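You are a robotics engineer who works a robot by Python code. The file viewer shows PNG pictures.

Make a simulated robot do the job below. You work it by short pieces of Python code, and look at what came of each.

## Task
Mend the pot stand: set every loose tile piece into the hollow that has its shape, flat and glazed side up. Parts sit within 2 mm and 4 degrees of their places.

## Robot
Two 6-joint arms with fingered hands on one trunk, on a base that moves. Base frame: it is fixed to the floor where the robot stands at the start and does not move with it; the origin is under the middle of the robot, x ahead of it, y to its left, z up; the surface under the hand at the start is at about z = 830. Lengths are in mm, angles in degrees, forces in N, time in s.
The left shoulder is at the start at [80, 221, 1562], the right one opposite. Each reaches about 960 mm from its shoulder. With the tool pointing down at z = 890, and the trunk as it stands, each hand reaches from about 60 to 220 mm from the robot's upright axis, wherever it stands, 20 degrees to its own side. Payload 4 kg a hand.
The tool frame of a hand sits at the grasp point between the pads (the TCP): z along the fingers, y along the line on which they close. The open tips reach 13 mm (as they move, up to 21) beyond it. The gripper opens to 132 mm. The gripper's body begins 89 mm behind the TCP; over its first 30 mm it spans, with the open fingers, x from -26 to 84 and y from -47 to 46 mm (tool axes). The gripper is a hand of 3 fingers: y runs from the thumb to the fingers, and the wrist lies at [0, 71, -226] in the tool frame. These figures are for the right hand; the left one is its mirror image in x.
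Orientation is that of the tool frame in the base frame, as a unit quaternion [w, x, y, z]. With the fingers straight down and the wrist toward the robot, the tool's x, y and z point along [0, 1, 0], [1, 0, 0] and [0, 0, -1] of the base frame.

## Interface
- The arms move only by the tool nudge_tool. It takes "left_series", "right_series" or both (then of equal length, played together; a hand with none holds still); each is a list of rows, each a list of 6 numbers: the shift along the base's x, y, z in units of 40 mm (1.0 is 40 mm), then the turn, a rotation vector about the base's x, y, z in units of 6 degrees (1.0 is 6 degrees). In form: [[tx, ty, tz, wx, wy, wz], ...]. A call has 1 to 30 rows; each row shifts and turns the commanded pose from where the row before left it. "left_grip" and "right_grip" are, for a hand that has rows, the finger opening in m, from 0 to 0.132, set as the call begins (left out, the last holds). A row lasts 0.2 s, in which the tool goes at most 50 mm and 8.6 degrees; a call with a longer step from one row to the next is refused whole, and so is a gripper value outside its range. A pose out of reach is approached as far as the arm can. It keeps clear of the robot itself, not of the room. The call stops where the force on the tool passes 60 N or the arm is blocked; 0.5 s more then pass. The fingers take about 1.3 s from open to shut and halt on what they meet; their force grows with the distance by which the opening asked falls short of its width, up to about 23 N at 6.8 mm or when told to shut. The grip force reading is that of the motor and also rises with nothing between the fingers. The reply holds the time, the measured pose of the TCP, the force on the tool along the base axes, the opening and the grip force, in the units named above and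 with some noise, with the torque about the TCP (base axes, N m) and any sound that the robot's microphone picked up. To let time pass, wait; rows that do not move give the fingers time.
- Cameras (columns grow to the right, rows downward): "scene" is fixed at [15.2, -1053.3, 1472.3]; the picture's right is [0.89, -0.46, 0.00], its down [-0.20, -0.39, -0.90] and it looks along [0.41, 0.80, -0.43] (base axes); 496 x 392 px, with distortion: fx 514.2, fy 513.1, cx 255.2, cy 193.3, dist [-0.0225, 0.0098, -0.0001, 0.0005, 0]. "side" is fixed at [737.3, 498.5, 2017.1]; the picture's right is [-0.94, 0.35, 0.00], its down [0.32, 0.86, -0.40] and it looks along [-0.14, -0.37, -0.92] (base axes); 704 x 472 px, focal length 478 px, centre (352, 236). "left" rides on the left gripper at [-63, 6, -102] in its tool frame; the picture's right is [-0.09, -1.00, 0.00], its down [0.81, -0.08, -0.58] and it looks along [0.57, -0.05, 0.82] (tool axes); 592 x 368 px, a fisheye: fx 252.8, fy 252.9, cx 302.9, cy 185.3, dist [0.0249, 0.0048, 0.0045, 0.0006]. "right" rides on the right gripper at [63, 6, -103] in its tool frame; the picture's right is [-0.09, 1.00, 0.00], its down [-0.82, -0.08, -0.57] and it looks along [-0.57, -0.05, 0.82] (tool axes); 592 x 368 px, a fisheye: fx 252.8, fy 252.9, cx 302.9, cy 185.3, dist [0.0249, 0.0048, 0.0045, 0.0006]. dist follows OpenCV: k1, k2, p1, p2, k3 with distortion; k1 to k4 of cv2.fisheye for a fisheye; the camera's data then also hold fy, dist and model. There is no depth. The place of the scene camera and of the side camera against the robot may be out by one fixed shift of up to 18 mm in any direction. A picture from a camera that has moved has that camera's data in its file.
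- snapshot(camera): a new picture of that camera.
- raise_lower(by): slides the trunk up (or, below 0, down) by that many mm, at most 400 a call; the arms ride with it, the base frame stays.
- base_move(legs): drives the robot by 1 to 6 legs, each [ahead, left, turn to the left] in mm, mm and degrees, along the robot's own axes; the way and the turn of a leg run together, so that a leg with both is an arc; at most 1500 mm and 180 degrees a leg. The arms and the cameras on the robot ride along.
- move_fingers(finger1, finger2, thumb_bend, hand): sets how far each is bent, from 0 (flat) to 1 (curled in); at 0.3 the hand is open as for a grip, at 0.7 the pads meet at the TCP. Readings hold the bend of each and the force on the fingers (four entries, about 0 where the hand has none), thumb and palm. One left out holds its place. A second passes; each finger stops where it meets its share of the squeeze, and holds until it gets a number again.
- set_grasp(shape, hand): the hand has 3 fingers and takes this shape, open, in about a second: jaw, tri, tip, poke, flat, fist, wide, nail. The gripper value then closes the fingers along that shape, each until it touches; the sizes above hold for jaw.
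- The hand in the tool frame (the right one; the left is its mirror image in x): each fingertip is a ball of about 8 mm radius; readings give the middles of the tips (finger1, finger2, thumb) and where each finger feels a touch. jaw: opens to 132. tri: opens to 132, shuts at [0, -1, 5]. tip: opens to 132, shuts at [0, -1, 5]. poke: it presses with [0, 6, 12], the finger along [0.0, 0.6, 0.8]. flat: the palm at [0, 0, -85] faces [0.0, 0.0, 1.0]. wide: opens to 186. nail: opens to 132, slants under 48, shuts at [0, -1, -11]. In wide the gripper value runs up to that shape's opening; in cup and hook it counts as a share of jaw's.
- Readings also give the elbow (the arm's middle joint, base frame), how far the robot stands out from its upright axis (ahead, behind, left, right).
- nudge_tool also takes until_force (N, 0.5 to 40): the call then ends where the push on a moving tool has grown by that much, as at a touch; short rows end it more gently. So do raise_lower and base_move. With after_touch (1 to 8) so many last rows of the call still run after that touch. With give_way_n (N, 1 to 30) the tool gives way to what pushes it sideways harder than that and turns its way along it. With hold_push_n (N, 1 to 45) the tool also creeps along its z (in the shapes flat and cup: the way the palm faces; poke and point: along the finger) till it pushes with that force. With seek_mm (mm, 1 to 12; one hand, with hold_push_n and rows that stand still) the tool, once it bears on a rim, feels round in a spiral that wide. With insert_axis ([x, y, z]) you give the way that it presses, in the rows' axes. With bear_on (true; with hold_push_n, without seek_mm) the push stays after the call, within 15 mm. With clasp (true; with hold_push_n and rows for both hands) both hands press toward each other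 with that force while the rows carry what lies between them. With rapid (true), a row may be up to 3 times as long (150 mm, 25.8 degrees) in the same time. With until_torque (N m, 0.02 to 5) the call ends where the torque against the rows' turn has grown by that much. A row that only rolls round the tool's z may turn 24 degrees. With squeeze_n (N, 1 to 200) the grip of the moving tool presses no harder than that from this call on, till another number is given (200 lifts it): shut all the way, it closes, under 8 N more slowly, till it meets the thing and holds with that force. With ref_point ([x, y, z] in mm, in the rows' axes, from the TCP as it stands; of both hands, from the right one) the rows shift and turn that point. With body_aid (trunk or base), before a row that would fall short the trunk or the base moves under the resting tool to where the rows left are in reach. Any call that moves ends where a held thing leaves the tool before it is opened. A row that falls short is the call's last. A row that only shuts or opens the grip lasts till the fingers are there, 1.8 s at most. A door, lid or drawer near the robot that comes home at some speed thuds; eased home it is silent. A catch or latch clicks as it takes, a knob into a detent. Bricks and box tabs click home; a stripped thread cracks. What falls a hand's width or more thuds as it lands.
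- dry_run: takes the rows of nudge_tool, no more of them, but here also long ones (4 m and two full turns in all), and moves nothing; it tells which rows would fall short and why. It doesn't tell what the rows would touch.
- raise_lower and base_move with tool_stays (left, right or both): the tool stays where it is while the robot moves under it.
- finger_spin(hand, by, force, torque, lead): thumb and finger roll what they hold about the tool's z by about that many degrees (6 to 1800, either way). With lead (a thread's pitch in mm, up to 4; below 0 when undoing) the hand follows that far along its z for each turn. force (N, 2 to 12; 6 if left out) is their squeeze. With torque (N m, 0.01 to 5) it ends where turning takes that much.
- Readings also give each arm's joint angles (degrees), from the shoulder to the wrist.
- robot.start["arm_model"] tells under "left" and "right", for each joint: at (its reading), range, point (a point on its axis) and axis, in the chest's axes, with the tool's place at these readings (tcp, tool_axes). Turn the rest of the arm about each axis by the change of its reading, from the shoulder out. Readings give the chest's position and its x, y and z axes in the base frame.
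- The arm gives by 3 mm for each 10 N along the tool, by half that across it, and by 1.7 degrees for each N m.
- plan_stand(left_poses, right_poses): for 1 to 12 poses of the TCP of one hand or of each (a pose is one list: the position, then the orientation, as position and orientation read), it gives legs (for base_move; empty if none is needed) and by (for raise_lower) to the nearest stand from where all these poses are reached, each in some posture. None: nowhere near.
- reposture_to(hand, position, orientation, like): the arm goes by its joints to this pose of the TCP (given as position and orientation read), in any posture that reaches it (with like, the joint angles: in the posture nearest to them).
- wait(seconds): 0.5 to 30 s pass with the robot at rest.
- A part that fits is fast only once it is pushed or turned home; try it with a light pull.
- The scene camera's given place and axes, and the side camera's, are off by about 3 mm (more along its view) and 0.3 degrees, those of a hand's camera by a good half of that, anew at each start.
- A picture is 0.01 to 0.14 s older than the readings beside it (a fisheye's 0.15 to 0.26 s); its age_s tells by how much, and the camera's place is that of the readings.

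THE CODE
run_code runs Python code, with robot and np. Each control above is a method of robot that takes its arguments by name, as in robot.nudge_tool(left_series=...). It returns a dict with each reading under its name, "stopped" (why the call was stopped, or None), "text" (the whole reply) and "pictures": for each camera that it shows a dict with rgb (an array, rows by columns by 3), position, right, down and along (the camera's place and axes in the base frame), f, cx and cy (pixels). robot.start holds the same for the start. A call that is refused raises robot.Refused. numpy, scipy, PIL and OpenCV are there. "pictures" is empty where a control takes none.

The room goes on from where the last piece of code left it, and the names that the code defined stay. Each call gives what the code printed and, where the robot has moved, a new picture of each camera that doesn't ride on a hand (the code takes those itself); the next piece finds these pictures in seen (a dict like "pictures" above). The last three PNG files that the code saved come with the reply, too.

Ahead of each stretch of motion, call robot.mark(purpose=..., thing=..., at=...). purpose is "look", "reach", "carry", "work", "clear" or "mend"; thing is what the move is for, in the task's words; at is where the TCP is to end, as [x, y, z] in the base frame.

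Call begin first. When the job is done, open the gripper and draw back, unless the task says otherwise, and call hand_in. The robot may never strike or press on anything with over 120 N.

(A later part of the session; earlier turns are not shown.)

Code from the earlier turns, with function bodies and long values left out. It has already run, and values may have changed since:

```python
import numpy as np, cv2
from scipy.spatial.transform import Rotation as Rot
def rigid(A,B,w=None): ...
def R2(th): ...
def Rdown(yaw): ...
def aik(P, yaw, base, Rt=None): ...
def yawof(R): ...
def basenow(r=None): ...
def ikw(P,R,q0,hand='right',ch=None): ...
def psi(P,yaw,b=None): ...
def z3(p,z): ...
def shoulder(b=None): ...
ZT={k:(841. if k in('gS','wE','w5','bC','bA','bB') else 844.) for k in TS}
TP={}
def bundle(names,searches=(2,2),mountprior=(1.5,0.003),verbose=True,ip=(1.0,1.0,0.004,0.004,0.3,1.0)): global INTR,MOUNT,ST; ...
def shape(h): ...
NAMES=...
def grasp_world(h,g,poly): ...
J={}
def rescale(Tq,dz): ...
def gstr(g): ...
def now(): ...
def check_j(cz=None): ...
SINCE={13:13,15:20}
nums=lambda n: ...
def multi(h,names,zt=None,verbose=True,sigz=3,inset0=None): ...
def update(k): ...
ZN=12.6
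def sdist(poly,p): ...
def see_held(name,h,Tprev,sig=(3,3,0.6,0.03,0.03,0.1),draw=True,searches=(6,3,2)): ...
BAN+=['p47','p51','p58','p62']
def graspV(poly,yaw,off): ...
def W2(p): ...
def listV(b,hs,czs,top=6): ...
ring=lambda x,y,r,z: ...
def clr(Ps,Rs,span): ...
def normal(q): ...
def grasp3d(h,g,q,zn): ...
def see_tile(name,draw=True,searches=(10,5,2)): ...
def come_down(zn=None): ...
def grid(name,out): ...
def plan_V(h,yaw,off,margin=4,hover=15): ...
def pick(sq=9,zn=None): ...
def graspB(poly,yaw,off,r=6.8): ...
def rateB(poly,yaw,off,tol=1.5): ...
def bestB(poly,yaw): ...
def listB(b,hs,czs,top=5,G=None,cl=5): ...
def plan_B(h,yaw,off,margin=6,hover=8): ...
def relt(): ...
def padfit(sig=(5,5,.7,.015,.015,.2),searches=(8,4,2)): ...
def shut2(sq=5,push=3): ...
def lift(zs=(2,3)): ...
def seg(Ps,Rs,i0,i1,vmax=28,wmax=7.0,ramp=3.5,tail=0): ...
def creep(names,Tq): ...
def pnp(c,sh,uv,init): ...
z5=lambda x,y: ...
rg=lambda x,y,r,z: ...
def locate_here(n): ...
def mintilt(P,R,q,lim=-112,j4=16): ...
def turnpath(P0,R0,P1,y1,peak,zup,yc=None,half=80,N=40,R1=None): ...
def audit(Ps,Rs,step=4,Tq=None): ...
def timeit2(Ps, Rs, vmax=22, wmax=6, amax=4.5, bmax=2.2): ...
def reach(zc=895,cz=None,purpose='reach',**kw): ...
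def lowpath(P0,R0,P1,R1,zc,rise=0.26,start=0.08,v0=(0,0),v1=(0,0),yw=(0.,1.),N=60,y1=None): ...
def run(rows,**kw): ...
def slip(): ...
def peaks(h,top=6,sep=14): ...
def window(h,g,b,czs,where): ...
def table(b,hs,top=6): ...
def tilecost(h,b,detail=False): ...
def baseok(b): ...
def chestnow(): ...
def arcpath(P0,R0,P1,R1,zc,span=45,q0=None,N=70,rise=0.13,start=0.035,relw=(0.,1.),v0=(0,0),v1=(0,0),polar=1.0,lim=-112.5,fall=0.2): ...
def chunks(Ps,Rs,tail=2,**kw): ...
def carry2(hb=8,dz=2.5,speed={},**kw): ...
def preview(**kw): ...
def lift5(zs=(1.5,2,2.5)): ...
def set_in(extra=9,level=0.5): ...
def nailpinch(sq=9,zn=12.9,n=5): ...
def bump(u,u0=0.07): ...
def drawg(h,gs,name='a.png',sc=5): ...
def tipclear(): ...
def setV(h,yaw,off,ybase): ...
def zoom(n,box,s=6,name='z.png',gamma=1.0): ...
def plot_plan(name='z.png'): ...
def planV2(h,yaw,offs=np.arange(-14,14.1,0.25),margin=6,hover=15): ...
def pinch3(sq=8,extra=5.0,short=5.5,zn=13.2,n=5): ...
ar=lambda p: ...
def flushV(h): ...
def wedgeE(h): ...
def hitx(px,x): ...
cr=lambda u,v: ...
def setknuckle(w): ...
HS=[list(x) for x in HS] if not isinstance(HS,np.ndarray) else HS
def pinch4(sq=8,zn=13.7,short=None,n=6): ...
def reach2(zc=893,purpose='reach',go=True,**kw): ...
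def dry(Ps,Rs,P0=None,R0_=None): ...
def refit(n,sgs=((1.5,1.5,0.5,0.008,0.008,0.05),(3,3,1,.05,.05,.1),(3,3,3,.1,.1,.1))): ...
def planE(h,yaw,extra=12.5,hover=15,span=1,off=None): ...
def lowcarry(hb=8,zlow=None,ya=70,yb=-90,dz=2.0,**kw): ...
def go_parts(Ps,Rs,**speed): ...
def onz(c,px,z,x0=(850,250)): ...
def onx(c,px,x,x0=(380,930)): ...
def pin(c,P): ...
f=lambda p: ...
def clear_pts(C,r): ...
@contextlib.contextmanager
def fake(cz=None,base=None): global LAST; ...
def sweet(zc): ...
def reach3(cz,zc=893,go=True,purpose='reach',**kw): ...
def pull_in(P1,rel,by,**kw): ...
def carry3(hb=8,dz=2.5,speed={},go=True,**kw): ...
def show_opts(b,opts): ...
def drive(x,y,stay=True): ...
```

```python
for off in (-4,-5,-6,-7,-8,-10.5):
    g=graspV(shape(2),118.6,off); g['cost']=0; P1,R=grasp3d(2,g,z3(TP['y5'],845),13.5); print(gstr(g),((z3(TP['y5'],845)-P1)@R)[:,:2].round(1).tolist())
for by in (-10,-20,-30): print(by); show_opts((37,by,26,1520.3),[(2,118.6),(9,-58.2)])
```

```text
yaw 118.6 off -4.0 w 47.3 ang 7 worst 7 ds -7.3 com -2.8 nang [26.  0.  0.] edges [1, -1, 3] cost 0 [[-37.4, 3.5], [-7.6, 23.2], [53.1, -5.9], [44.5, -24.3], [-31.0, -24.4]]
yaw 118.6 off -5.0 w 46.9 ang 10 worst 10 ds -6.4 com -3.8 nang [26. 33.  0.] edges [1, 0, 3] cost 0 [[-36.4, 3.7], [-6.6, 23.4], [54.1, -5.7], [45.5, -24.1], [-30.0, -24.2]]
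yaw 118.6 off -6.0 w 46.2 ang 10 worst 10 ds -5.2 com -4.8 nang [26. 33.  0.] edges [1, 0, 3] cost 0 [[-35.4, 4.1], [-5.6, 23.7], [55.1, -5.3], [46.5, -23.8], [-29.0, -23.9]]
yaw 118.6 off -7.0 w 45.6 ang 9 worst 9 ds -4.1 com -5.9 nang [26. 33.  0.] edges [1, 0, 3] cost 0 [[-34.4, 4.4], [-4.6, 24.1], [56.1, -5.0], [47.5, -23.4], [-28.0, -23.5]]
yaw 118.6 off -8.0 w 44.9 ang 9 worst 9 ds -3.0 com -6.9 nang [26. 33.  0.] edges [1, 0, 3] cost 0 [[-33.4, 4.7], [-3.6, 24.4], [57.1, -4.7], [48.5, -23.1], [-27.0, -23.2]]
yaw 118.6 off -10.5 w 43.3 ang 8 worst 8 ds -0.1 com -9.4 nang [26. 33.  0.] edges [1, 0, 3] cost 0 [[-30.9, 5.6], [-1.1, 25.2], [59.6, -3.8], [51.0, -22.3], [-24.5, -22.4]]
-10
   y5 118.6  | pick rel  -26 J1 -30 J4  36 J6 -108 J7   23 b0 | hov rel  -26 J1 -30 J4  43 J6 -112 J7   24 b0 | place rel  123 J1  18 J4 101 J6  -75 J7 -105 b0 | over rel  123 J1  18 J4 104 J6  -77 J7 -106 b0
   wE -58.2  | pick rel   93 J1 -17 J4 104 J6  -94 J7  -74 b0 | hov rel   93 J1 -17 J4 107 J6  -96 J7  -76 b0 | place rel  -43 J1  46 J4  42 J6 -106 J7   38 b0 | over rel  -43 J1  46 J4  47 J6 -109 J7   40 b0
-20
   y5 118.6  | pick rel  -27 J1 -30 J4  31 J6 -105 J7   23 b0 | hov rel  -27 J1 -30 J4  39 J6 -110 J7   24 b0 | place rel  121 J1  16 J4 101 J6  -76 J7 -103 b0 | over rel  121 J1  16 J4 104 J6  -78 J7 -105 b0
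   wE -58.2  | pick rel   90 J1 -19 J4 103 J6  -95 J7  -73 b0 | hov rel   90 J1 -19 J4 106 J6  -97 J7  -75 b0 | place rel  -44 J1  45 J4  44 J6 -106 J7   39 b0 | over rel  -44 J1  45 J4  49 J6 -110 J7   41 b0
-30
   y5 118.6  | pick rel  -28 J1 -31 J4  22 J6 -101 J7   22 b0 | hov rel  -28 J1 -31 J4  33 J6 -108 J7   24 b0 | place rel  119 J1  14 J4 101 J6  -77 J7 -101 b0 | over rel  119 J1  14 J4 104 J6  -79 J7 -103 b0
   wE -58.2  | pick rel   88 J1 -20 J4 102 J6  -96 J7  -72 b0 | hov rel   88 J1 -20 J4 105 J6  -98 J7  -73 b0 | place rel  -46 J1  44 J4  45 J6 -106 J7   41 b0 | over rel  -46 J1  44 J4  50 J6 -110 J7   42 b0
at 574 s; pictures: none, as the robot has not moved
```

```python
def planV3(h,yaw,off,extra=15,hover=15):
    plan_V(h,yaw,off,hover=hover); g=J['g']; d=np.array([np.cos(np.radians(yaw)),np.sin(np.radians(yaw))]); g['mid']=g['mid']+1.0*d
    J['open']=round(g['w']-17+extra,1); k=J['k']; xy,R=grasp_world(h,g,TP[k]); J['hover']=(np.r_[xy,ZT[k]+ZN+hover],R); setknuckle(J['open']); print('open',J['open'])
planV3(2,118.4,-6.5,extra=14)
robot.mark(purpose='reach',thing=NAMES[J['k']],at=(J['hover'][0]-[0,0,15]).round().tolist())
r=drive(36.5,-19)
tipclear(); check_j()
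for kw in ({},dict(relw=(0.0,0.999))):
    Ps,Rs=preview(**kw); print(np.array(Ps)[::7].round().tolist())
_=reach2(go=False,zc=888); _=reach2(go=False,zc=888,relw=(0.15,1.0))
```

```text
y5 yaw 118.4 off -6.5 w 45.9 ang 4 worst 4 ds -4.6 com -0.6 nang [26. 33.  0.] edges [1, 0, 3] cost 0
open 42.9
t 576.8 stop None p [608.7, -281.9, 880.6] q [0.001, 0.838, -0.545, -0.004] F [0.5, -0.1, 0.6] w 33.5 gf 0.0
  tips [[12.2, 24.6, 5.0], [-12.7, 23.9, 5.0], [0.8, -25.2, 3.6]] ff [0.0, 0.0, 0.0, 0.1, 0.0, 0.0] touch None chest 1519.7
(40.4, -17.6, 25.9, 1519.7) 383.5634376030972
tips to other tiles []
  hover True [ -30.   34.   -0.   39.   16. -110.   24.] clear 282 body 0
  pick True [ -30.   37.   -0.   32.   15. -106.   23.] clear 279 body 0
  over True [  15.  -14.    0.  104.  -39.  -79. -103.] clear 238 body 0
  place True [  15.  -14.    0.  101.  -39.  -77. -102.] clear 238 body 0
arc rel -27->120 tilt 3 err 0.0001 clear 171 at 0.79 body 0 Jmin [ -29.  -13.   -0.   26.  -40. -110. -103.] Jmax [ 14.  43.  -0. 102.  15. -79.  23.]
True [25]
[[466.0, 243.0, 863.0], [475.0, 244.0, 880.0], [513.0, 239.0, 884.0], [561.0, 205.0, 885.0], [613.0, 151.0, 885.0], [661.0, 83.0, 884.0], [681.0, 1.0, 883.0], [651.0, -84.0, 883.0], [595.0, -145.0, 883.0], [546.0, -179.0, 882.0], [527.0, -189.0, 880.0]]
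arc rel -27->120 tilt 3 err 0.0001 clear 163 at 0.79 body 0 Jmin [ -29.  -13.   -0.   24.  -40. -110. -104.] Jmax [ 14.  44.  -0. 102.  15. -79.  23.]
True [27]
[[466.0, 243.0, 863.0], [475.0, 244.0, 880.0], [513.0, 239.0, 884.0], [561.0, 205.0, 885.0], [613.0, 151.0, 885.0], [661.0, 83.0, 884.0], [681.0, 1.0, 883.0], [651.0, -84.0, 883.0], [595.0, -145.0, 883.0], [546.0, -179.0, 882.0], [527.0, -189.0, 880.0]]
arc rel -142->-27 tilt 0 err 0.0001 clear 69 at 0.20 body 0 Jmin [ -29.   -2.    0.   24.   15. -108.   23.] Jmax [ 46.  44.   0.  93.  40. -63. 129.]
True 27 [[609.0, -282.0, 881.0], [620.0, -266.0, 888.0], [657.0, -196.0, 888.0], [683.0, -77.0, 888.0], [662.0, 64.0, 888.0], [592.0, 180.0, 888.0], [510.0, 240.0, 885.0], [466.0, 243.0, 873.0]]
arc rel -142->-27 tilt 1 err 0.0001 clear 75 at 0.22 body 0 Jmin [ -29.   -2.    0.   25.   15. -108.   23.] Jmax [ 46.  44.   0.  93.  40. -63. 129.]
True 28 [[609.0, -282.0, 881.0], [621.0, -266.0, 888.0], [659.0, -196.0, 888.0], [687.0, -77.0, 888.0], [665.0, 65.0, 888.0], [592.0, 181.0, 888.0], [510.0, 240.0, 885.0], [466.0, 243.0, 873.0]]
at 577 s; pictures: scene, side
```

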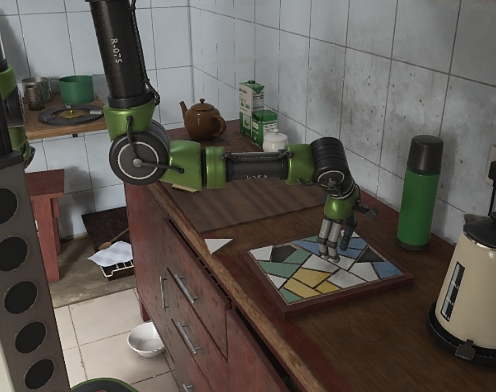

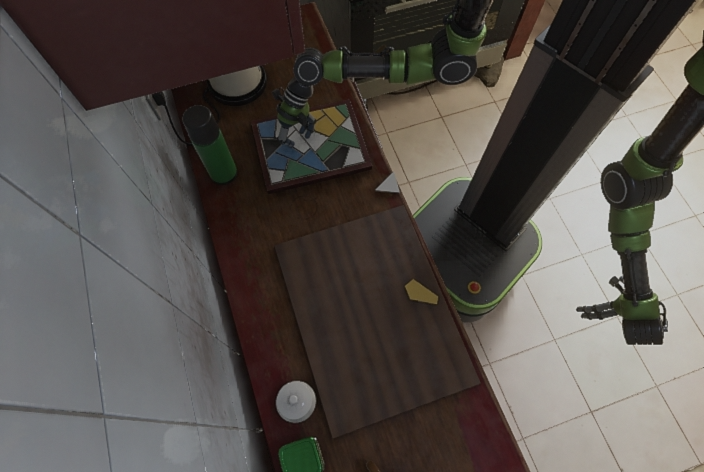

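```python
q,m=reach2(zc=889,relw=(0.1,1.0))
Ps,Rs=preview(); dry(Ps,Rs)
```

```text
arc rel -142->-27 tilt 1 err 0.0001 clear 73 at 0.22 body 0 Jmin [ -29.   -2.    0.   24.   15. -108.   23.] Jmax [ 46.  44.   0.  93.  40. -63. 130.]
True 28 [[609.0, -282.0, 881.0], [621.0, -266.0, 889.0], [660.0, -196.0, 889.0], [688.0, -76.0, 889.0], [666.0, 66.0, 889.0], [592.0, 181.0, 889.0], [510.0, 240.0, 886.0], [466.0, 243.0, 873.0]]
t 582.6 stop None p [468.0, 244.5, 869.2] q [0.0, 0.482, 0.876, -0.001] F [0.6, -0.2, 0.1] w 42.9 gf 0.1
  tips [[12.1, 29.0, 4.7], [-10.9, 28.8, 4.6], [0.8, -29.7, 3.4]] ff [0.0, 0.0, 0.0, 0.1, 0.1, 0.0] touch None chest 1520.2
tile y5 d [ 0.4 -0.1  1. ] rot [-0.1 -0.   0.3] [30 62 15 60 23] mad 0.14
[[-34.0, 2.7, 25.6], [-4.0, 22.2, 25.5], [56.5, -7.2, 25.4], [47.8, -25.6, 25.5], [-27.7, -25.2, 25.7]]
arc rel -27->120 tilt 2 err 0.0001 clear 171 at 0.79 body 0 Jmin [ -30.  -13.   -0.   22.  -40. -110. -103.] Jmax [ 15.  45.  -0. 103.  15. -79.  23.]
True [25]
every row is in reach
right fingertips at the last pose, as now bent (base frame): [[502.0, -170.0, 875.0], [524.0, -159.0, 875.0], [541.0, -216.0, 876.0]]
at 583 s; pictures: scene, side, a.png
```

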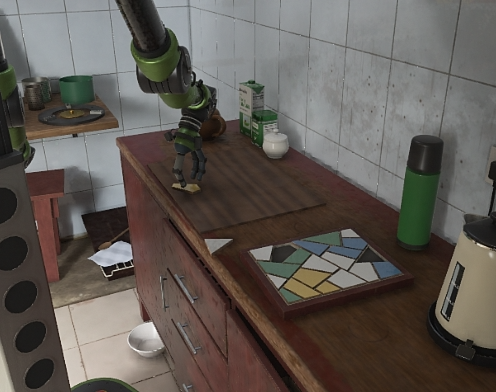

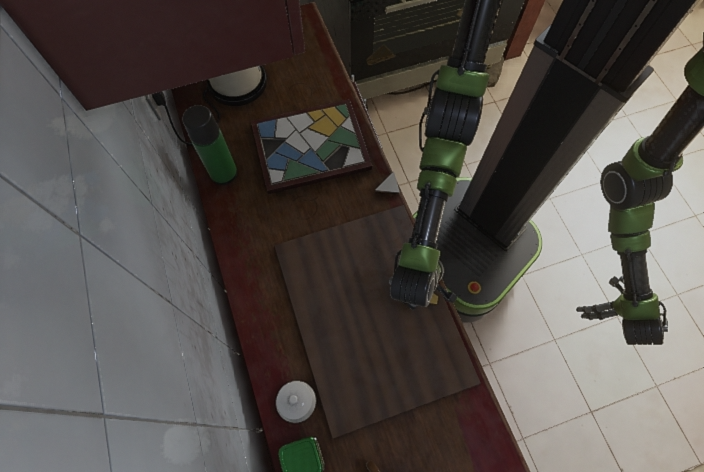

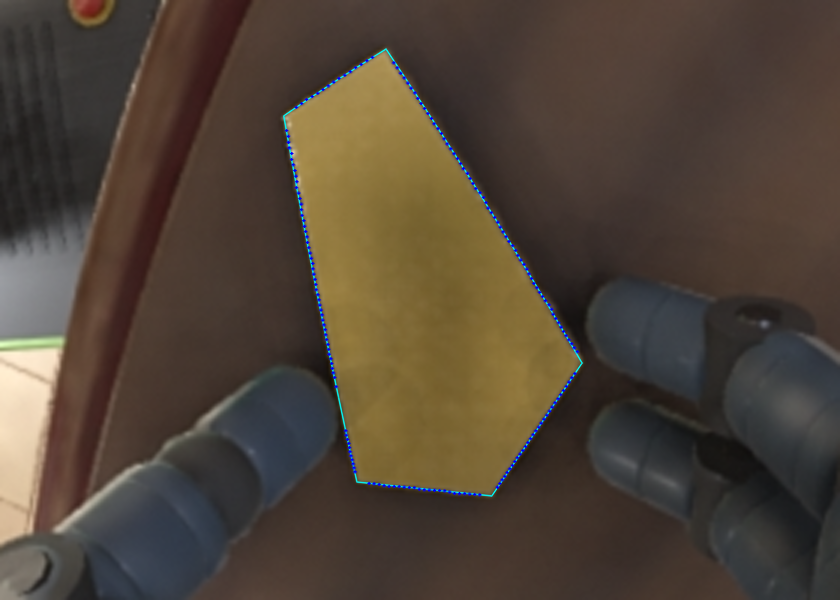

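```python
ok=pinch4(sq=8,zn=13.6,short=None)
if ok:
    robot.mark(purpose='carry',thing=NAMES[J['k']],at=np.r_[J['g']['mid'],868].round().tolist()); ok=lift5(); print(J['Tq'].round(1).tolist())
    setknuckle(28); _=carry3(go=False)
```

```text
down d [ 0.6 -0.4  0.8] [-0.  -0.1  0.4] z 14.44 [30 62 15 52 23] mad 0.18 ff [0.1, 0.0, 0.0, 0.0, 0.0, 0.1] z read 859.3
held d [ 1.  -0.   0.9] [-0.  -0.1 -0. ] top z under tips [14.5 14.4 14.5] [30 62 15 52 23] mad 0.17 touch off []
t 586.7 stop None p [468.3, 243.0, 859.9] q [0.0, 0.479, 0.878, 0.002] F [-0.2, -0.2, -0.7] w 26.6 gf 8.0
  tips [[12.0, 19.6, 6.5], [-12.2, 21.9, 6.8], [-0.1, -21.6, 4.4]] ff [3.7, 4.7, 0.1, 0.1, 8.2, 0.0] touch [[7.1, 18.9, 13.8], [-6.6, 22.2, 14.1], [3.1, -23.2, 14.2]] chest 1520.2
   rel [[-4.9, -0.7, 7.3], [5.6, 0.3, 7.3], [3.2, -1.6, 9.8]] ff [3.7 4.7 8.2]
   meanF [0.44, 0.09, 2.07]
held d [0.3 0.8 1. ] [-0.  -0.2 -0.7] top z under tips [15.  14.8 14.9] [13 41 15 42 23] mad 0.17 touch off [-0.1  0.1 -0.3]
[[-32.9, 4.0, 14.6], [-2.8, 23.4, 14.8], [57.6, -6.2, 15.3], [48.8, -24.6, 15.3], [-26.7, -24.0, 14.7]]
nails engaged True
t 587.9 stop None p [466.4, 241.4, 865.4] q [0.0, 0.479, 0.878, 0.001] F [-0.1, 0.4, 0.2] w 26.3 gf 7.7
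  tips [[12.1, 19.9, 5.1], [-12.2, 21.9, 6.8], [-0.1, -21.6, 4.4]] ff [3.9, 4.6, 0.0, 0.0, 8.3, 0.1] touch [[6.4, 19.5, 13.7], [-7.6, 21.9, 14.0], [1.8, -23.0, 14.4]] chest 1520.2
   rel [[-5.7, -0.4, 8.6], [4.6, 0.0, 7.2], [1.9, -1.4, 10.0]] ff [3.9 4.6 8.3]
held d [-0.  -0.1  0.3] [ 0.3  0.1 -0.1] top z under tips [15.4 15.3 15.2] [13 42 15 42 23] mad 0.12 touch off [ 0.2  0.4 -0.5]
holding True
[[-32.9, 4.1, 15.1], [-2.8, 23.4, 15.4], [57.5, -6.4, 15.5], [48.7, -24.7, 15.4], [-26.8, -24.0, 15.0]]
arc rel -26->119 tilt 2 err 0.0001 clear 163 at 0.81 body 0 Jmin [ -30.  -13.    0.   22.  -40. -111. -103.] Jmax [ 14.  45.   0. 103.  15. -79.  22.]
[[467.0, 242.0, 867.0], [476.0, 243.0, 883.0], [515.0, 239.0, 886.0], [563.0, 206.0, 887.0], [614.0, 152.0, 887.0], [661.0, 84.0, 886.0], [682.0, 2.0, 885.0], [652.0, -82.0, 885.0], [596.0, -144.0, 885.0], [548.0, -177.0, 884.0], [528.0, -188.0, 882.0]] [25]
at 588 s; pictures: scene, side, c.png
```

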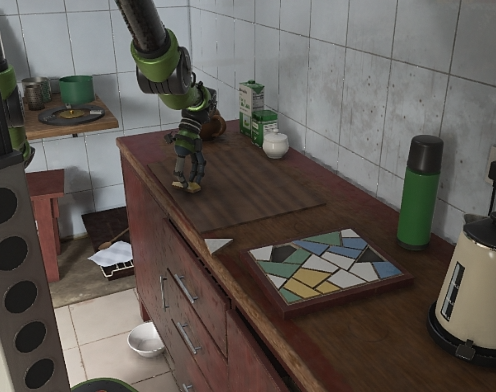

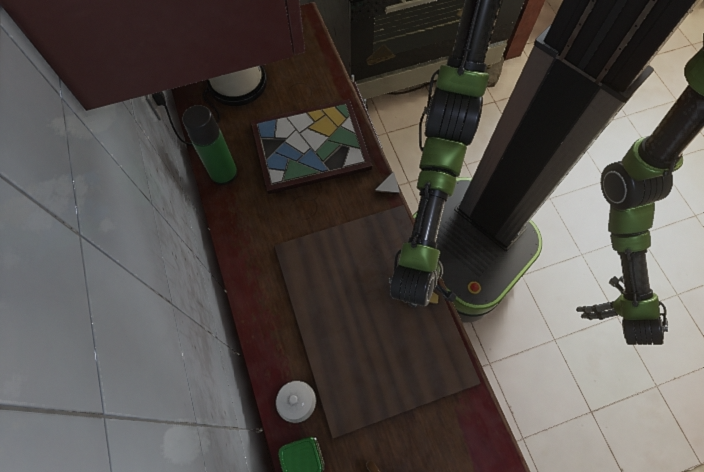

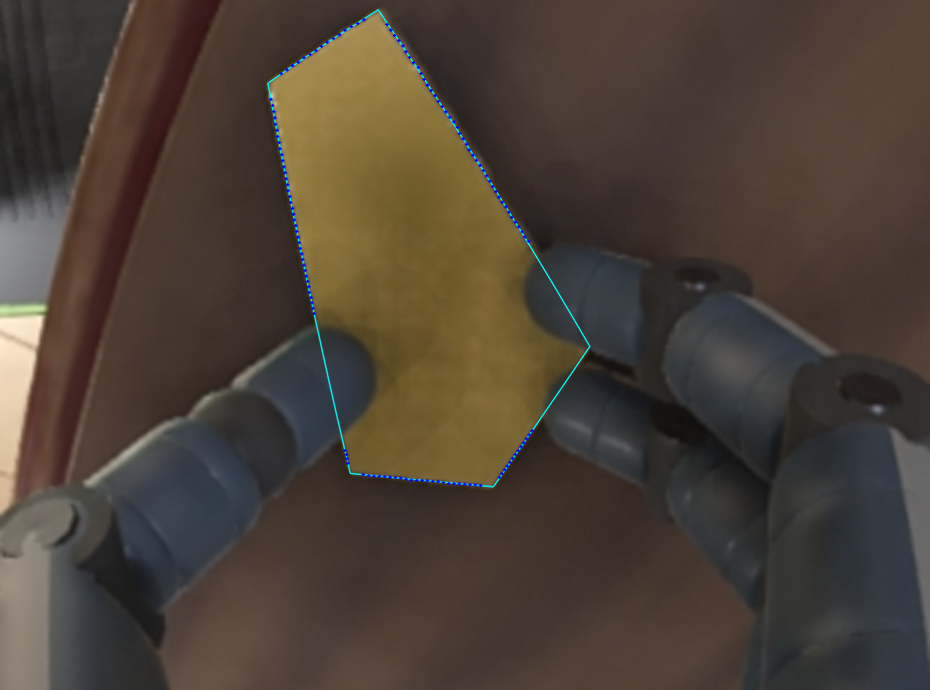

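```python
J['usetouch']=False; J['Tq']=rescale(J['Tq'],-0.7)
Ps,Rs=lowcarry(zlow=now()[0][2]+3,ya=70,yb=-70); audit(Ps,Rs,step=7,Tq=J['Tq'])
if J['arcok']: go_parts(Ps,Rs)
```

```text
arc rel -26->119 tilt 2 err 0.0001 clear 167 at 0.81 body 0 Jmin [ -30.  -12.    0.   23.  -40. -108. -101.] Jmax [ 14.  43.   0. 100.  15. -78.  22.]
0 [467. 242. 867.] 33 [ -30.   37.    0.   33.   15. -107.   22.] e 0.000 clear 285 low 843.4
7 [475. 241. 870.] 34 [ -29.   38.    0.   32.   14. -107.   20.] e 0.000 clear 279 low 846.2
14 [509. 232. 872.] 40 [ -26.   41.    0.   27.    8. -105.   12.] e 0.000 clear 252 low 847.7
21 [555. 198. 872.] 49 [ -22.   43.    0.   23.   -1. -104.   -1.] e 0.000 clear 230 low 847.3
28 [606. 145. 872.] 60 [ -16.   41.    0.   27.  -12. -104.  -17.] e 0.000 clear 227 low 846.8
35 [652.  78. 871.] 73 [  -9.   38.    0.   32.  -24. -102.  -36.] e 0.000 clear 227 low 846.5
42 [673.  -2. 877.] 86 [  -2.   28.    0.   51.  -34. -101.  -58.] e 0.000 clear 220 low 853.6
49 [645. -84. 884.] 98 [  4.  13.   0.  74. -39. -96. -78.] e 0.000 clear 179 low 860.2
56 [ 593. -144.  884.] 109 [ 10.   0.   0.  90. -40. -89. -92.] e 0.000 clear 192 low 860.2
63 [ 547. -177.  882.] 115 [  13.   -9.    0.   99.  -39.  -82. -100.] e 0.000 clear 222 low 858.8
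70 [ 529. -187.  882.] 118 [  14.  -13.    0.  102.  -39.  -79. -103.] e 0.000 clear 237 low 858.2
t 593.4 stop None p [528.0, -186.8, 880.0] q [-0.007, -0.24, 0.971, 0.0] F [0.6, 0.4, -0.6] w 26.3 gf 8.0
  tips [[12.1, 19.9, 5.1], [-12.2, 21.9, 6.8], [-0.1, -21.6, 4.4]] ff [4.1, 4.6, 0.0, 0.1, 7.4, 0.0] touch [[7.0, 19.3, 14.1], [-7.0, 22.0, 13.6], [1.3, -24.3, 14.1]] chest 1521.0
   rel [[-5.1, -0.6, 9.0], [5.2, 0.1, 6.8], [1.4, -2.7, 9.7]] ff [4.1 4.6 7.4]
   skip edges [1] {0: np.float64(0.1), 1: np.float64(-1.8), 2: np.float64(-0.2), 3: np.float64(0.3), 4: np.float64(0.1)}
p227 in hand d [0.16 0.09 0.  ] [-0.1 -0.1  0.1] [13  0 15 42 23] mad 0.10 ztool 14.6 | cam [-0.5 -1.2  0.5] 62 703 mad 0.51
   need [0.19 0.81] dyaw 0.30 tilt [0.  0.2] hb [7.8 7.8 8.  8.  7.9] gaps [2.5 1.7 1.2 0.7 2. ] tcp [ 528.9 -188.3  881.6] ff [4.1 4.6 7.4]
at 593 s; pictures: scene, side, a.png
```

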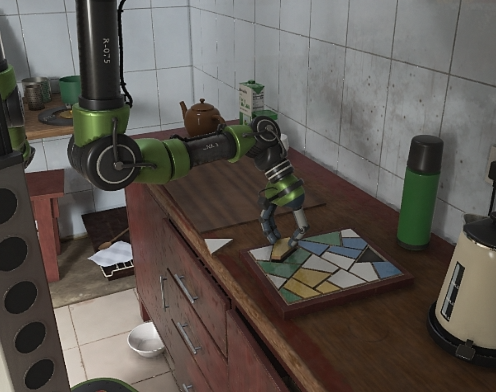

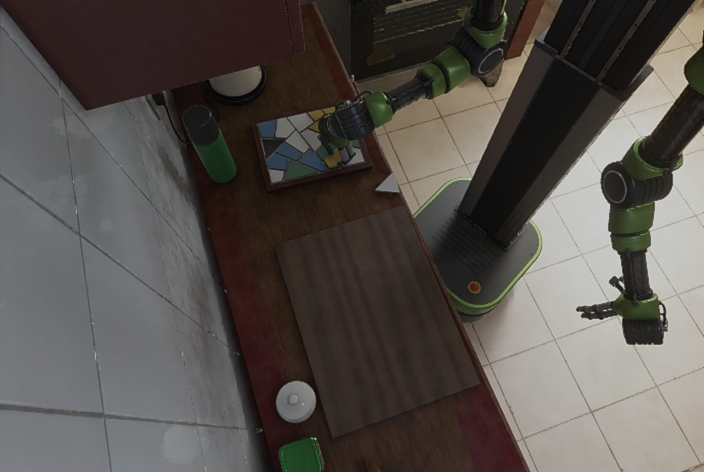

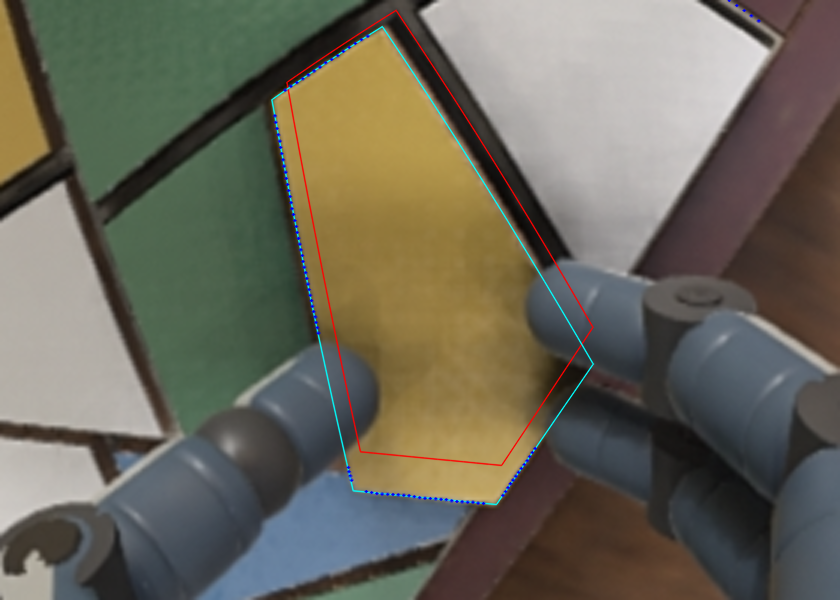

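```python
d=set_in(extra=10,level=0.6)
```

```text
skip edges [1] {0: np.float64(0.0), 1: np.float64(-1.1), 2: np.float64(-0.1), 3: np.float64(0.3), 4: np.float64(-0.0)}
p228 in hand d [ 0.07  0.06 -0.01] [ 0.  -0.1  0. ] [13  0 15 42 23] mad 0.14 ztool 14.6 | cam [-1.4 -0.8 -0.2] 80 693 mad 0.46
   need [ 0.24 -1.15] dyaw 0.36 tilt [-0.   0.1] hb [1.1 1.  1.2 1.2 1.1] gaps [0.6 0.4 2.7 2.4 1.5] tcp [ 528.9 -186.3  874.7] ff [4.2 4.6 7.4]
   cmd [ 0.13  0.8  -6.03  0.1  -0.02  0.3 ] got [ 0.04  1.94 -6.81]
p229 in hand d [ 0.15  0.15 -0.12] [ 0.1 -0.1  0.3] [13 41 15 42 23] mad 0.28 ztool 14.4 | cam [-0.2 -0.9 -0.4] 79 687 mad 0.49
   need [-0.18 -1.07] dyaw 0.14 tilt [-0.4 -0.2] hb [2.1 1.9 1.4 1.5 2.1] gaps [0.6 1.  2.9 2.3 1.2] tcp [ 529.4 -186.6  875.4] ff [4.1 4.5 7.6]
   cmd [ 0.14 -0.84  0.46 -0.    0.    0.27] got [ 0.43 -0.25  0.67]
p230 in hand d [ 0.01  0.01 -0.06] [ 0.1  0.  -0. ] [13 41 15 42 23] mad 0.34 ztool 14.4 | cam [-1.1 -0.8  0.8] 80 692 mad 0.43
   need [0.05 0.09] dyaw 0.14 tilt [-0.4 -0.1] hb [2.  1.8 1.5 1.6 2. ] gaps [1.8 1.5 1.8 1.4 1.8] tcp [ 529.1 -187.7  875.3] ff [4.1 4.6 7.6]
   cmd [-0.15 -0.79  0.03  0.   -0.    0.1 ] got [-0.22 -1.14 -0.1 ]
p231 in hand d [-0.17 -0.11  0.1 ] [ 0.1 -0.  -0.3] [13 42 15 42 23] mad 0.21 ztool 14.5 | cam [-1.4 -0.8 -0.9] 86 689 mad 0.48
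   need [0.06 0.14] dyaw -0.14 tilt [-0.5  0. ] hb [-2.4 -2.7 -3.1 -2.9 -2.4] gaps [1.8 1.4 1.7 1.3 1.8] tcp [ 528.9 -187.7  870.9] ff [4.  4.6 7.5]
   sunk got [-0.21 -0.04 -4.38]
t 599.8 stop None p [528.4, -188.3, 880.2] q [-0.003, -0.244, 0.97, 0.003] F [1.0, 0.3, -0.5] w 36.4 gf 0.0
  tips [[12.0, 25.8, 5.0], [-12.0, 26.4, 6.1], [0.5, -27.3, 4.0]] ff [0.0, 0.0, 0.0, 0.1, 0.0, 0.0] touch None chest 1521.0
p232 H2 free: d [ 0.26 -0.18 -0.44] [-0.9 -1.   0.4] res 0.16 | flat: d [ 0.24 -0.23] yaw 0.2 res 0.25 [28 52 14 53 23] | ribs 44 726 mad 0.27
at 600 s; pictures: scene, side, a.png, b.png
```

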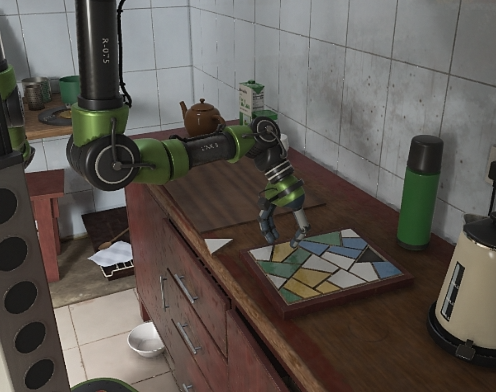

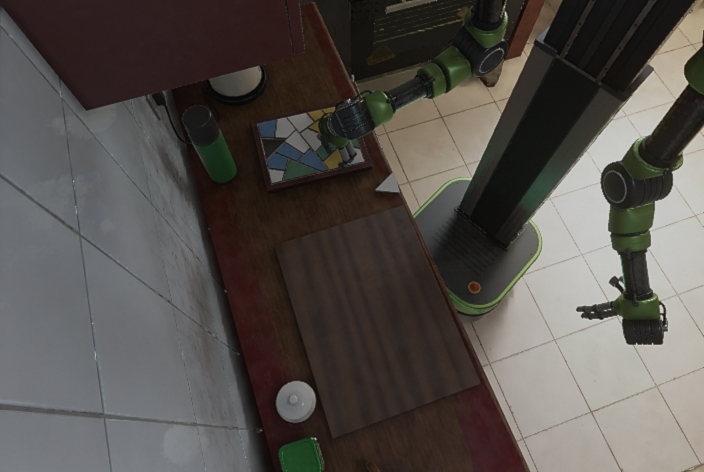

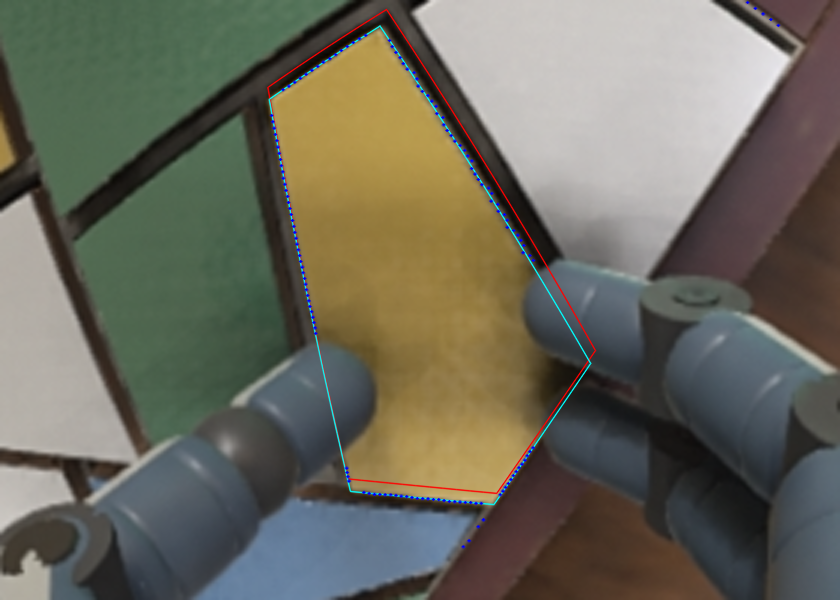

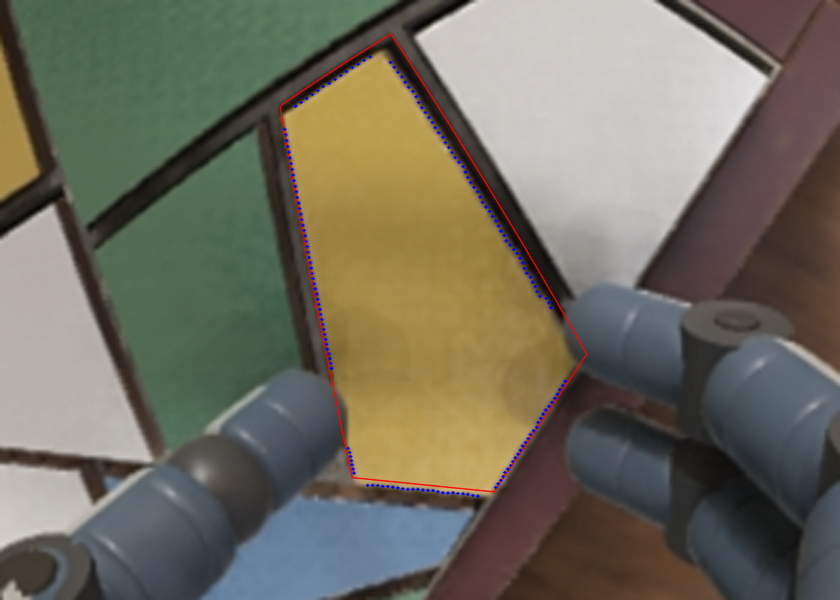

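```python
for n in ('p217','p221','p227','p232'):
    if n not in BAN: BAN.append(n)
bundle(BAN,searches=(2,2),ip=(0.5,0.5,0.002,0.002,0.3,1.0),verbose=False)
for h in (18,8,2): multi(h,[n for n in BAN if nums(n)>=SINCE[h]])
th,tr,e=rigid(shape(9),TP['wE']); TP['wE']=shape(9)@R2(th).T+tr; update('wE')
planV2(9,-58.2); J['open']=round(J['g']['w']-17+16,1); setknuckle(J['open']); print(J['open'],J['hover'][0].round(),yawof(J['hover'][1])); check_j()
_=reach2(go=False,zc=886)
for kw in ({},dict(relw=(0.0,0.8)),dict(relw=(0.0,0.7))):
    Ps,Rs=preview(**kw); print(np.array(Ps)[::7].round().tolist())
```

```text
z 850.19 w 2.54 wb 1.39 h 5.08 mount [-0.26  0.59 -0.85] [-0.01 -0.16 -0.09] intr [-0.1929 -0.5543  0.0016 -0.0007 -0.0539  0.1013]
H18 views 5 dxy [-0.49 -0.7 ] ztop 854.50 tilt [-0.1  0.3] yaw -0.2 inset -0.05 mad 0.24
H8 views 3 dxy [-0.07 -0.73] ztop 854.04 tilt [ 0.  -0.6] yaw 0.1 inset -0.05 mad 0.16
H2 views 1 dxy [ 0.22 -0.5 ] ztop 853.74 tilt [-1.4 -1. ] yaw 0.4 inset -0.00 mad 0.14
wE [413.  -73.8] -176.7
wE yaw -58.2 off -0.2 w 45.3 ang 6 worst 6 ds 0.1 com 0.1 nang [53. 54.  0.] edges [2, 1, 0] cost 0
open 56.67068436385145 wb 44.67068436385145
44.3 [411. -69. 866.] 118.45484067030316
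  hover True [-20. -21.  -0. 106. -38. -98. -73.] clear 379 body 0
  pick True [-20. -20.  -0. 103. -38. -96. -72.] clear 379 body 0
  over True [  46.   31.    0.   47.   25. -109.   40.] clear 28 body 0
  place True [  46.   32.    0.   41.   25. -106.   38.] clear 28 body 0
arc rel 120->89 tilt 0 err 0.0001 clear 235 at 0.00 body 0 Jmin [ -20.  -19.    0.  102.  -40.  -99. -103.] Jmax [ 14. -12.   0. 108. -38. -79. -74.]
True 9 [[529.0, -188.0, 880.0], [526.0, -182.0, 886.0], [513.0, -161.0, 886.0], [492.0, -132.0, 886.0], [466.0, -105.0, 886.0], [439.0, -85.0, 886.0], [419.0, -73.0, 882.0], [411.0, -69.0, 866.0]]
arc rel 89->-44 tilt 2 err 0.0001 clear -27 at 0.79 body 0 Jmin [ -20.  -19.   -0.   21.  -38. -108.  -75.] Jmax [ 45.  45.  -0. 106.  25. -97.  40.]
False [18, 19]
[[411.0, -69.0, 856.0], [428.0, -62.0, 879.0], [514.0, -34.0, 883.0], [638.0, -15.0, 883.0], [713.0, -44.0, 883.0], [726.0, -104.0, 884.0], [731.0, -165.0, 884.0], [730.0, -222.0, 884.0], [724.0, -269.0, 884.0], [702.0, -297.0, 882.0], [690.0, -306.0, 880.0]]
arc rel 89->-44 tilt 2 err 0.0001 clear -23 at 0.75 body 0 Jmin [ -20.  -19.   -0.   20.  -39. -108.  -79.] Jmax [ 45.  46.  -0. 106.  25. -97.  40.]
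False [21, 20]
[[411.0, -69.0, 856.0], [429.0, -61.0, 879.0], [521.0, -30.0, 883.0], [648.0, -11.0, 883.0], [713.0, -44.0, 884.0], [726.0, -104.0, 884.0], [731.0, -165.0, 884.0], [730.0, -222.0, 883.0], [724.0, -269.0, 883.0], [702.0, -297.0, 882.0], [690.0, -306.0, 880.0]]
arc rel 89->-44 tilt 3 err 0.0001 clear -25 at 0.75 body 0 Jmin [ -20.  -19.   -0.   27.  -39. -108.  -79.] Jmax [ 45.  43.  -0. 105.  25. -97.  40.]
False [21, 21]
[[411.0, -69.0, 856.0], [432.0, -60.0, 879.0], [536.0, -23.0, 883.0], [669.0, -3.0, 883.0], [713.0, -44.0, 884.0], [726.0, -104.0, 885.0], [731.0, -165.0, 884.0], [730.0, -222.0, 883.0], [724.0, -269.0, 883.0], [702.0, -297.0, 882.0], [690.0, -306.0, 880.0]]
at 600 s; pictures: none, as the robot has not moved
```

```python
def polarpose(az,r,rel,z):
    S=shoulder(); return np.r_[S+r*np.array([np.cos(np.radians(az)),np.sin(np.radians(az))]),z],Rdown(az+rel)
def polarseg(P0,R0_,P1,R1_,N=30,zc=None,rpow=1.0):
    S=shoulder(); p0,a0=psi(P0,yawof(R0_)); p1,a1=psi(P1,yawof(R1_)); r0=np.linalg.norm(P0[:2]-S); r1=np.linalg.norm(P1[:2]-S); u=np.linspace(0,1,N+1); w=u**rpow
    out=[polarpose(a0+(a1-a0)*a,r0+(r1-r0)*b,p0+(p1-p0)*b,P0[2]+(P1[2]-P0[2])*a**3) for a,b in zip(u,w)]
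    t1=Rot.from_matrix(Rdown(yawof(R1_)).T@R1_).as_rotvec()
    return [o[0] for o in out],[o[1]@Rot.from_rotvec(t1*a).as_matrix() for o,a in zip(out,u)]
def evalpath(Ps,Rs,q0):
    q=q0; Q=[];C=[];er=0
    for P,R in zip(Ps,Rs):
        q,e=ikw(P,R,q); er=max(er,e); Q.append(q); C.append([float(clear_pts(P+R@np.array(x[:3]),x[3])) for x in HS])
    Q=np.array(Q);C=np.array(C); print('  seg err %.4f J6min %.1f J4min %.0f clear'%(er,Q[:,5].min(),Q[:,3].min()),C.min(0).round()); return Q,C
P0,R0_=J['hover']; P0=P0-[0,0,10]; q0=aik(P0,yawof(R0_),basenow())[0]; PE=np.r_[J['g']['mid'],880.5]; RE=Rdown(J['g']['yaw'])
for az,r,rel in ((5,480,-62),(6,470,-68),(4,465,-68),(8,485,-60)):
    PM,RM=polarpose(az,r,rel,883); print(az,r,rel,PM.round())
    Ps,Rs=arcpath(P0,R0_,PM,RM,883,q0=q0); qm=aik(PM,az+rel,basenow())[0]
    for rp in (1.5,2.5):
        P2,R2_=polarseg(PM,RM,PE,RE,rpow=rp); evalpath(P2,R2_,qm)
```

```text
5 480 -62 [ 688. -139.  883.]
arc rel 89->-62 tilt 3 err 0.0001 clear 27 at 0.94 body 0 Jmin [ -20.  -19.   -0.   26.  -38. -106.  -75.] Jmax [ 27.  43.  -0. 105.  33. -97.  57.]
  seg err 0.0000 J6min -107.8 J4min 45 clear [ 62.  51.  26.  18. 126.  58.  79.]
  seg err 0.0000 J6min -107.8 J4min 45 clear [ 64.  55.  27.  24. 126.  63.  85.]
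6 470 -68 [ 677. -132.  883.]
arc rel 89->-68 tilt 3 err 0.0001 clear 37 at 0.93 body 0 Jmin [ -20.  -19.   -0.   26.  -38. -106.  -75.] Jmax [ 27.  43.  -0. 105.  35. -97.  63.]
  seg err 0.0000 J6min -107.8 J4min 45 clear [ 65.  56.  27.  28. 126.  65.  87.]
  seg err 0.0000 J6min -107.8 J4min 45 clear [ 68.  61.  28.  37. 127.  73.  96.]
4 465 -68 [ 674. -149.  883.]
arc rel 89->-68 tilt 3 err 0.0001 clear 25 at 0.92 body 0 Jmin [ -20.  -19.   -0.   26.  -38. -106.  -75.] Jmax [ 29.  43.  -0. 105.  35. -97.  63.]
  seg err 0.0001 J6min -107.8 J4min 45 clear [ 67.  59.  28.  34. 127.  70.  92.]
  seg err 0.0001 J6min -107.8 J4min 45 clear [ 70.  65.  28.  44. 127.  79.  98.]
8 485 -60 [ 690. -114.  883.]
arc rel 89->-60 tilt 3 err 0.0001 clear 48 at 0.96 body 0 Jmin [ -20.  -19.   -0.   26.  -38. -106.  -75.] Jmax [ 24.  43.  -0. 105.  32. -97.  55.]
  seg err 0.0000 J6min -107.8 J4min 45 clear [ 59.  47.  26.  11. 126.  53.  72.]
  seg err 0.0000 J6min -107.8 J4min 45 clear [ 61.  50.  26.  16. 126.  57.  77.]
at 600 s; pictures: none, as the robot has not moved
```

```python
q,m=reach2(zc=886)
P0,R0_=now(); PM,RM=polarpose(6,470,-66,883); Ps,Rs=arcpath(P0-[0,0,8],R0_,PM,RM,883); P2,R2_=polarseg(PM,RM,PE,RE,rpow=2.5); dry(list(Ps)+P2[1:],list(Rs)+R2_[1:])
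```

```text
arc rel 120->89 tilt 0 err 0.0001 clear 235 at 0.00 body 0 Jmin [ -20.  -19.    0.  102.  -40.  -99. -103.] Jmax [ 14. -12.   0. 108. -38. -79. -74.]
True 9 [[529.0, -188.0, 880.0], [526.0, -182.0, 886.0], [513.0, -161.0, 886.0], [492.0, -132.0, 886.0], [466.0, -105.0, 886.0], [439.0, -85.0, 886.0], [419.0, -73.0, 882.0], [411.0, -69.0, 866.0]]
t 601.7 stop None p [409.9, -69.1, 866.2] q [-0.002, -0.244, 0.97, -0.003] F [0.6, 0.2, 0.2] w 43.9 gf 0.0
  tips [[11.5, 29.4, 4.9], [-12.5, 30.5, 5.7], [0.1, -31.6, 4.0]] ff [0.0, 0.0, 0.1, 0.1, 0.0, 0.1] touch None chest 1521.0
tile wE d [ 1.   0.2 -2.6] rot [-0.   0.  -0.6] [76 54 54] mad 0.14
[[41.5, -22.1, 32.7], [-39.8, -22.8, 32.6], [-0.0, 33.1, 32.4]]
arc rel 90->-66 tilt 3 err 0.0001 clear 36 at 0.93 body 0 Jmin [ -20.  -19.    0.   25.  -39. -106.  -76.] Jmax [ 27.  43.   0. 105.  35. -97.  61.]
every row is in reach
right fingertips at the last pose, as now bent (base frame): [[715.0, -324.0, 873.0], [694.0, -337.0, 872.0], [672.0, -279.0, 874.0]]
at 602 s; pictures: scene, side, a.png
```

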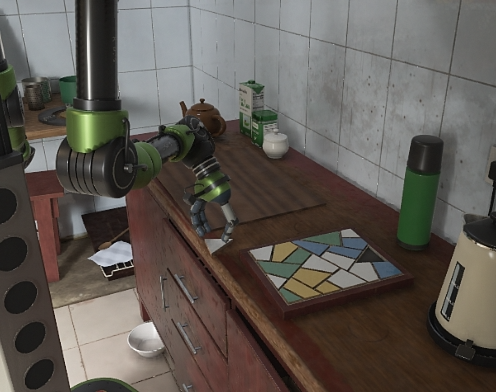

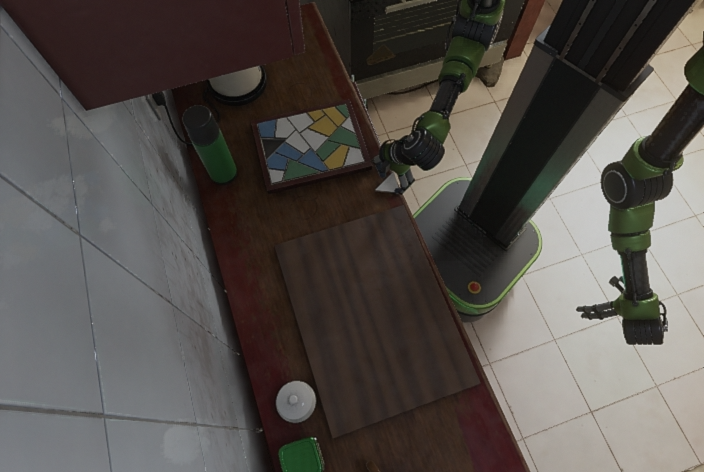

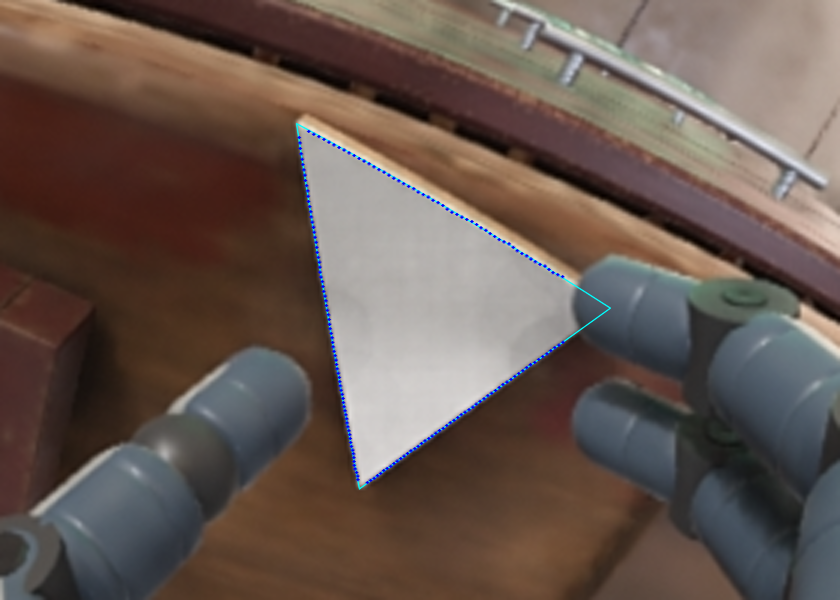

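```python
ok=pinch4(sq=8,zn=13.4,short=5.5)
if ok:
    robot.mark(purpose='carry',thing=NAMES[J['k']],at=np.r_[J['g']['mid'],868].round().tolist()); ok=lift5(); print(J['Tq'].round(1).tolist())
```

```text
down d [-0.4 -1.3 -0.9] [ 0.  -0.   0.4] z 12.51 [61 60 53] mad 0.10 ff [0.0, 0.1, 0.0, 0.1, 0.6, 0.1] z read 847.5
held d [-0.3 -0.8 -2. ] [ 0. -0. -0.] top z under tips [11.4 11.4 11.4] [62 59 52] mad 0.10 touch off []
t 605.6 stop None p [411.5, -69.2, 850.4] q [-0.003, -0.244, 0.97, -0.002] F [0.1, 0.2, 0.5] w 31.1 gf 5.7
  tips [[11.8, 24.0, 4.9], [-12.1, 23.4, 5.0], [-0.3, -22.7, 3.0]] ff [2.7, 2.5, 0.1, 0.1, 3.6, 0.0] touch [[7.3, 20.7, 12.6], [-6.5, 21.3, 12.0], [-3.3, -24.0, 12.6]] chest 1521.0
   rel [[-4.5, -3.3, 7.7], [5.6, -2.1, 7.0], [-3.0, -1.3, 9.6]] ff [2.7 2.5 3.6]
   meanF [-0.5, 0.69, 2.74]
held d [ 0.5  0.7 -0. ] [-0.2 -0.   0.1] top z under tips [13.9 13.8 14. ] [49 44 45] mad 0.13 touch off [-0.3 -1.4  0.3]
[[41.4, -24.0, 14.0], [-39.9, -24.7, 14.0], [-0.1, 31.2, 13.8]]
nails engaged False
at 606 s; pictures: scene, side, c.png
```

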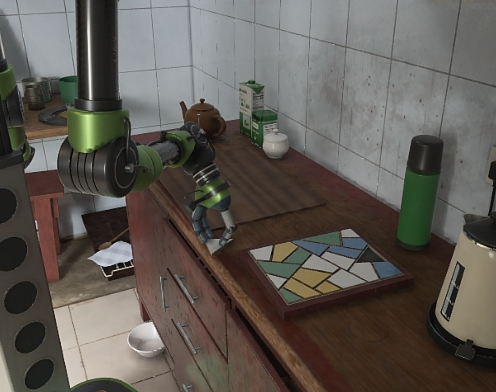

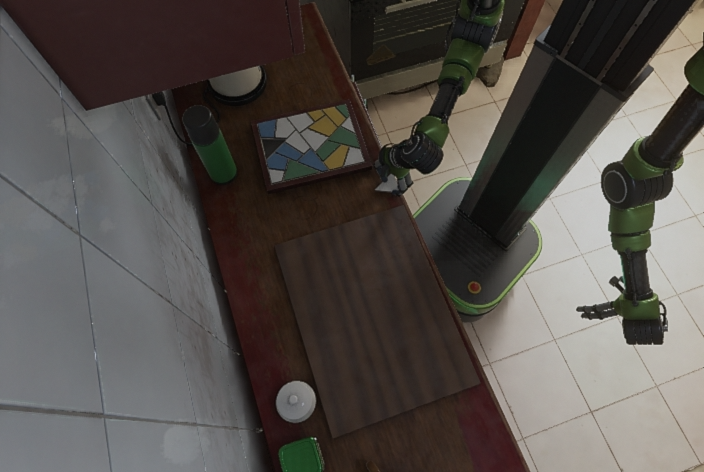

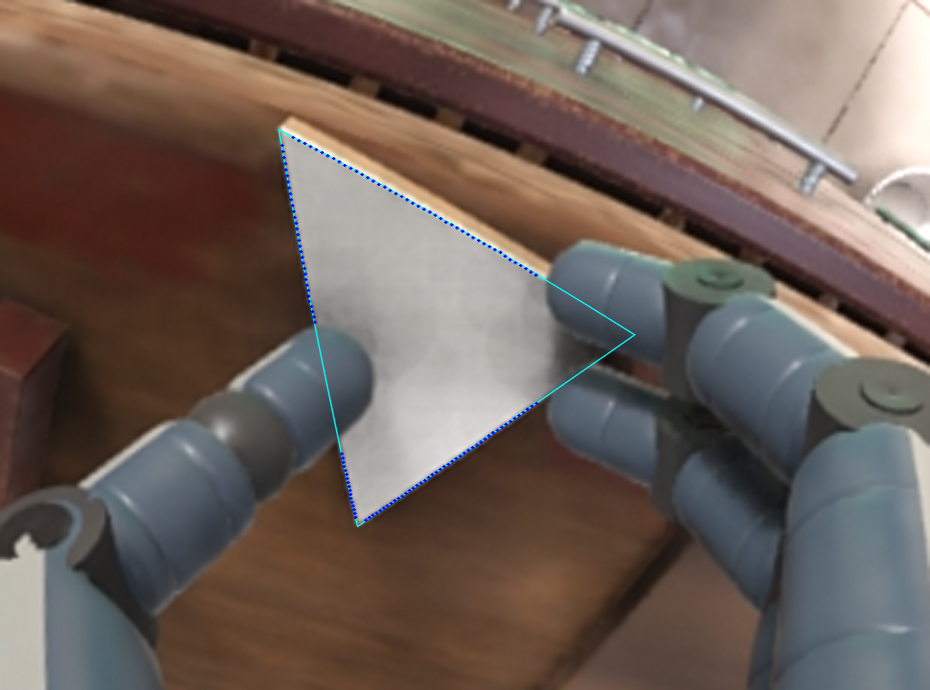

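```python
robot.mark(purpose='carry',thing=NAMES[J['k']],at=np.r_[J['g']['mid'],868].round().tolist()); ok=lift5(); print(J['Tq'].round(1).tolist())
```

```text
t 606.7 stop None p [411.9, -69.2, 855.8] q [-0.003, -0.244, 0.97, -0.002] F [0.1, 0.2, -0.4] w 31.8 gf 5.3
  tips [[11.8, 24.0, 4.9], [-12.5, 22.1, 4.6], [-0.3, -22.7, 3.0]] ff [2.2, 2.0, 0.0, 0.0, 2.8, 0.0] touch [[7.1, 21.8, 12.6], [-8.2, 21.3, 13.2], [-2.8, -24.8, 13.3]] chest 1521.0
   rel [[-4.7, -2.2, 7.7], [4.3, -0.8, 8.6], [-2.5, -2.1, 10.3]] ff [2.2 2.  2.8]
held d [ 0.  -0.7 -0.2] [ 0.2 -0.2  0.1] top z under tips [13.8 13.7 13.7] [49 45 46] mad 0.09 touch off [0.6 0.4 0.4]
holding True
[[41.4, -24.6, 13.9], [-39.8, -25.5, 13.5], [-0.2, 30.5, 13.7]]
at 607 s; pictures: scene, side, c.png
```

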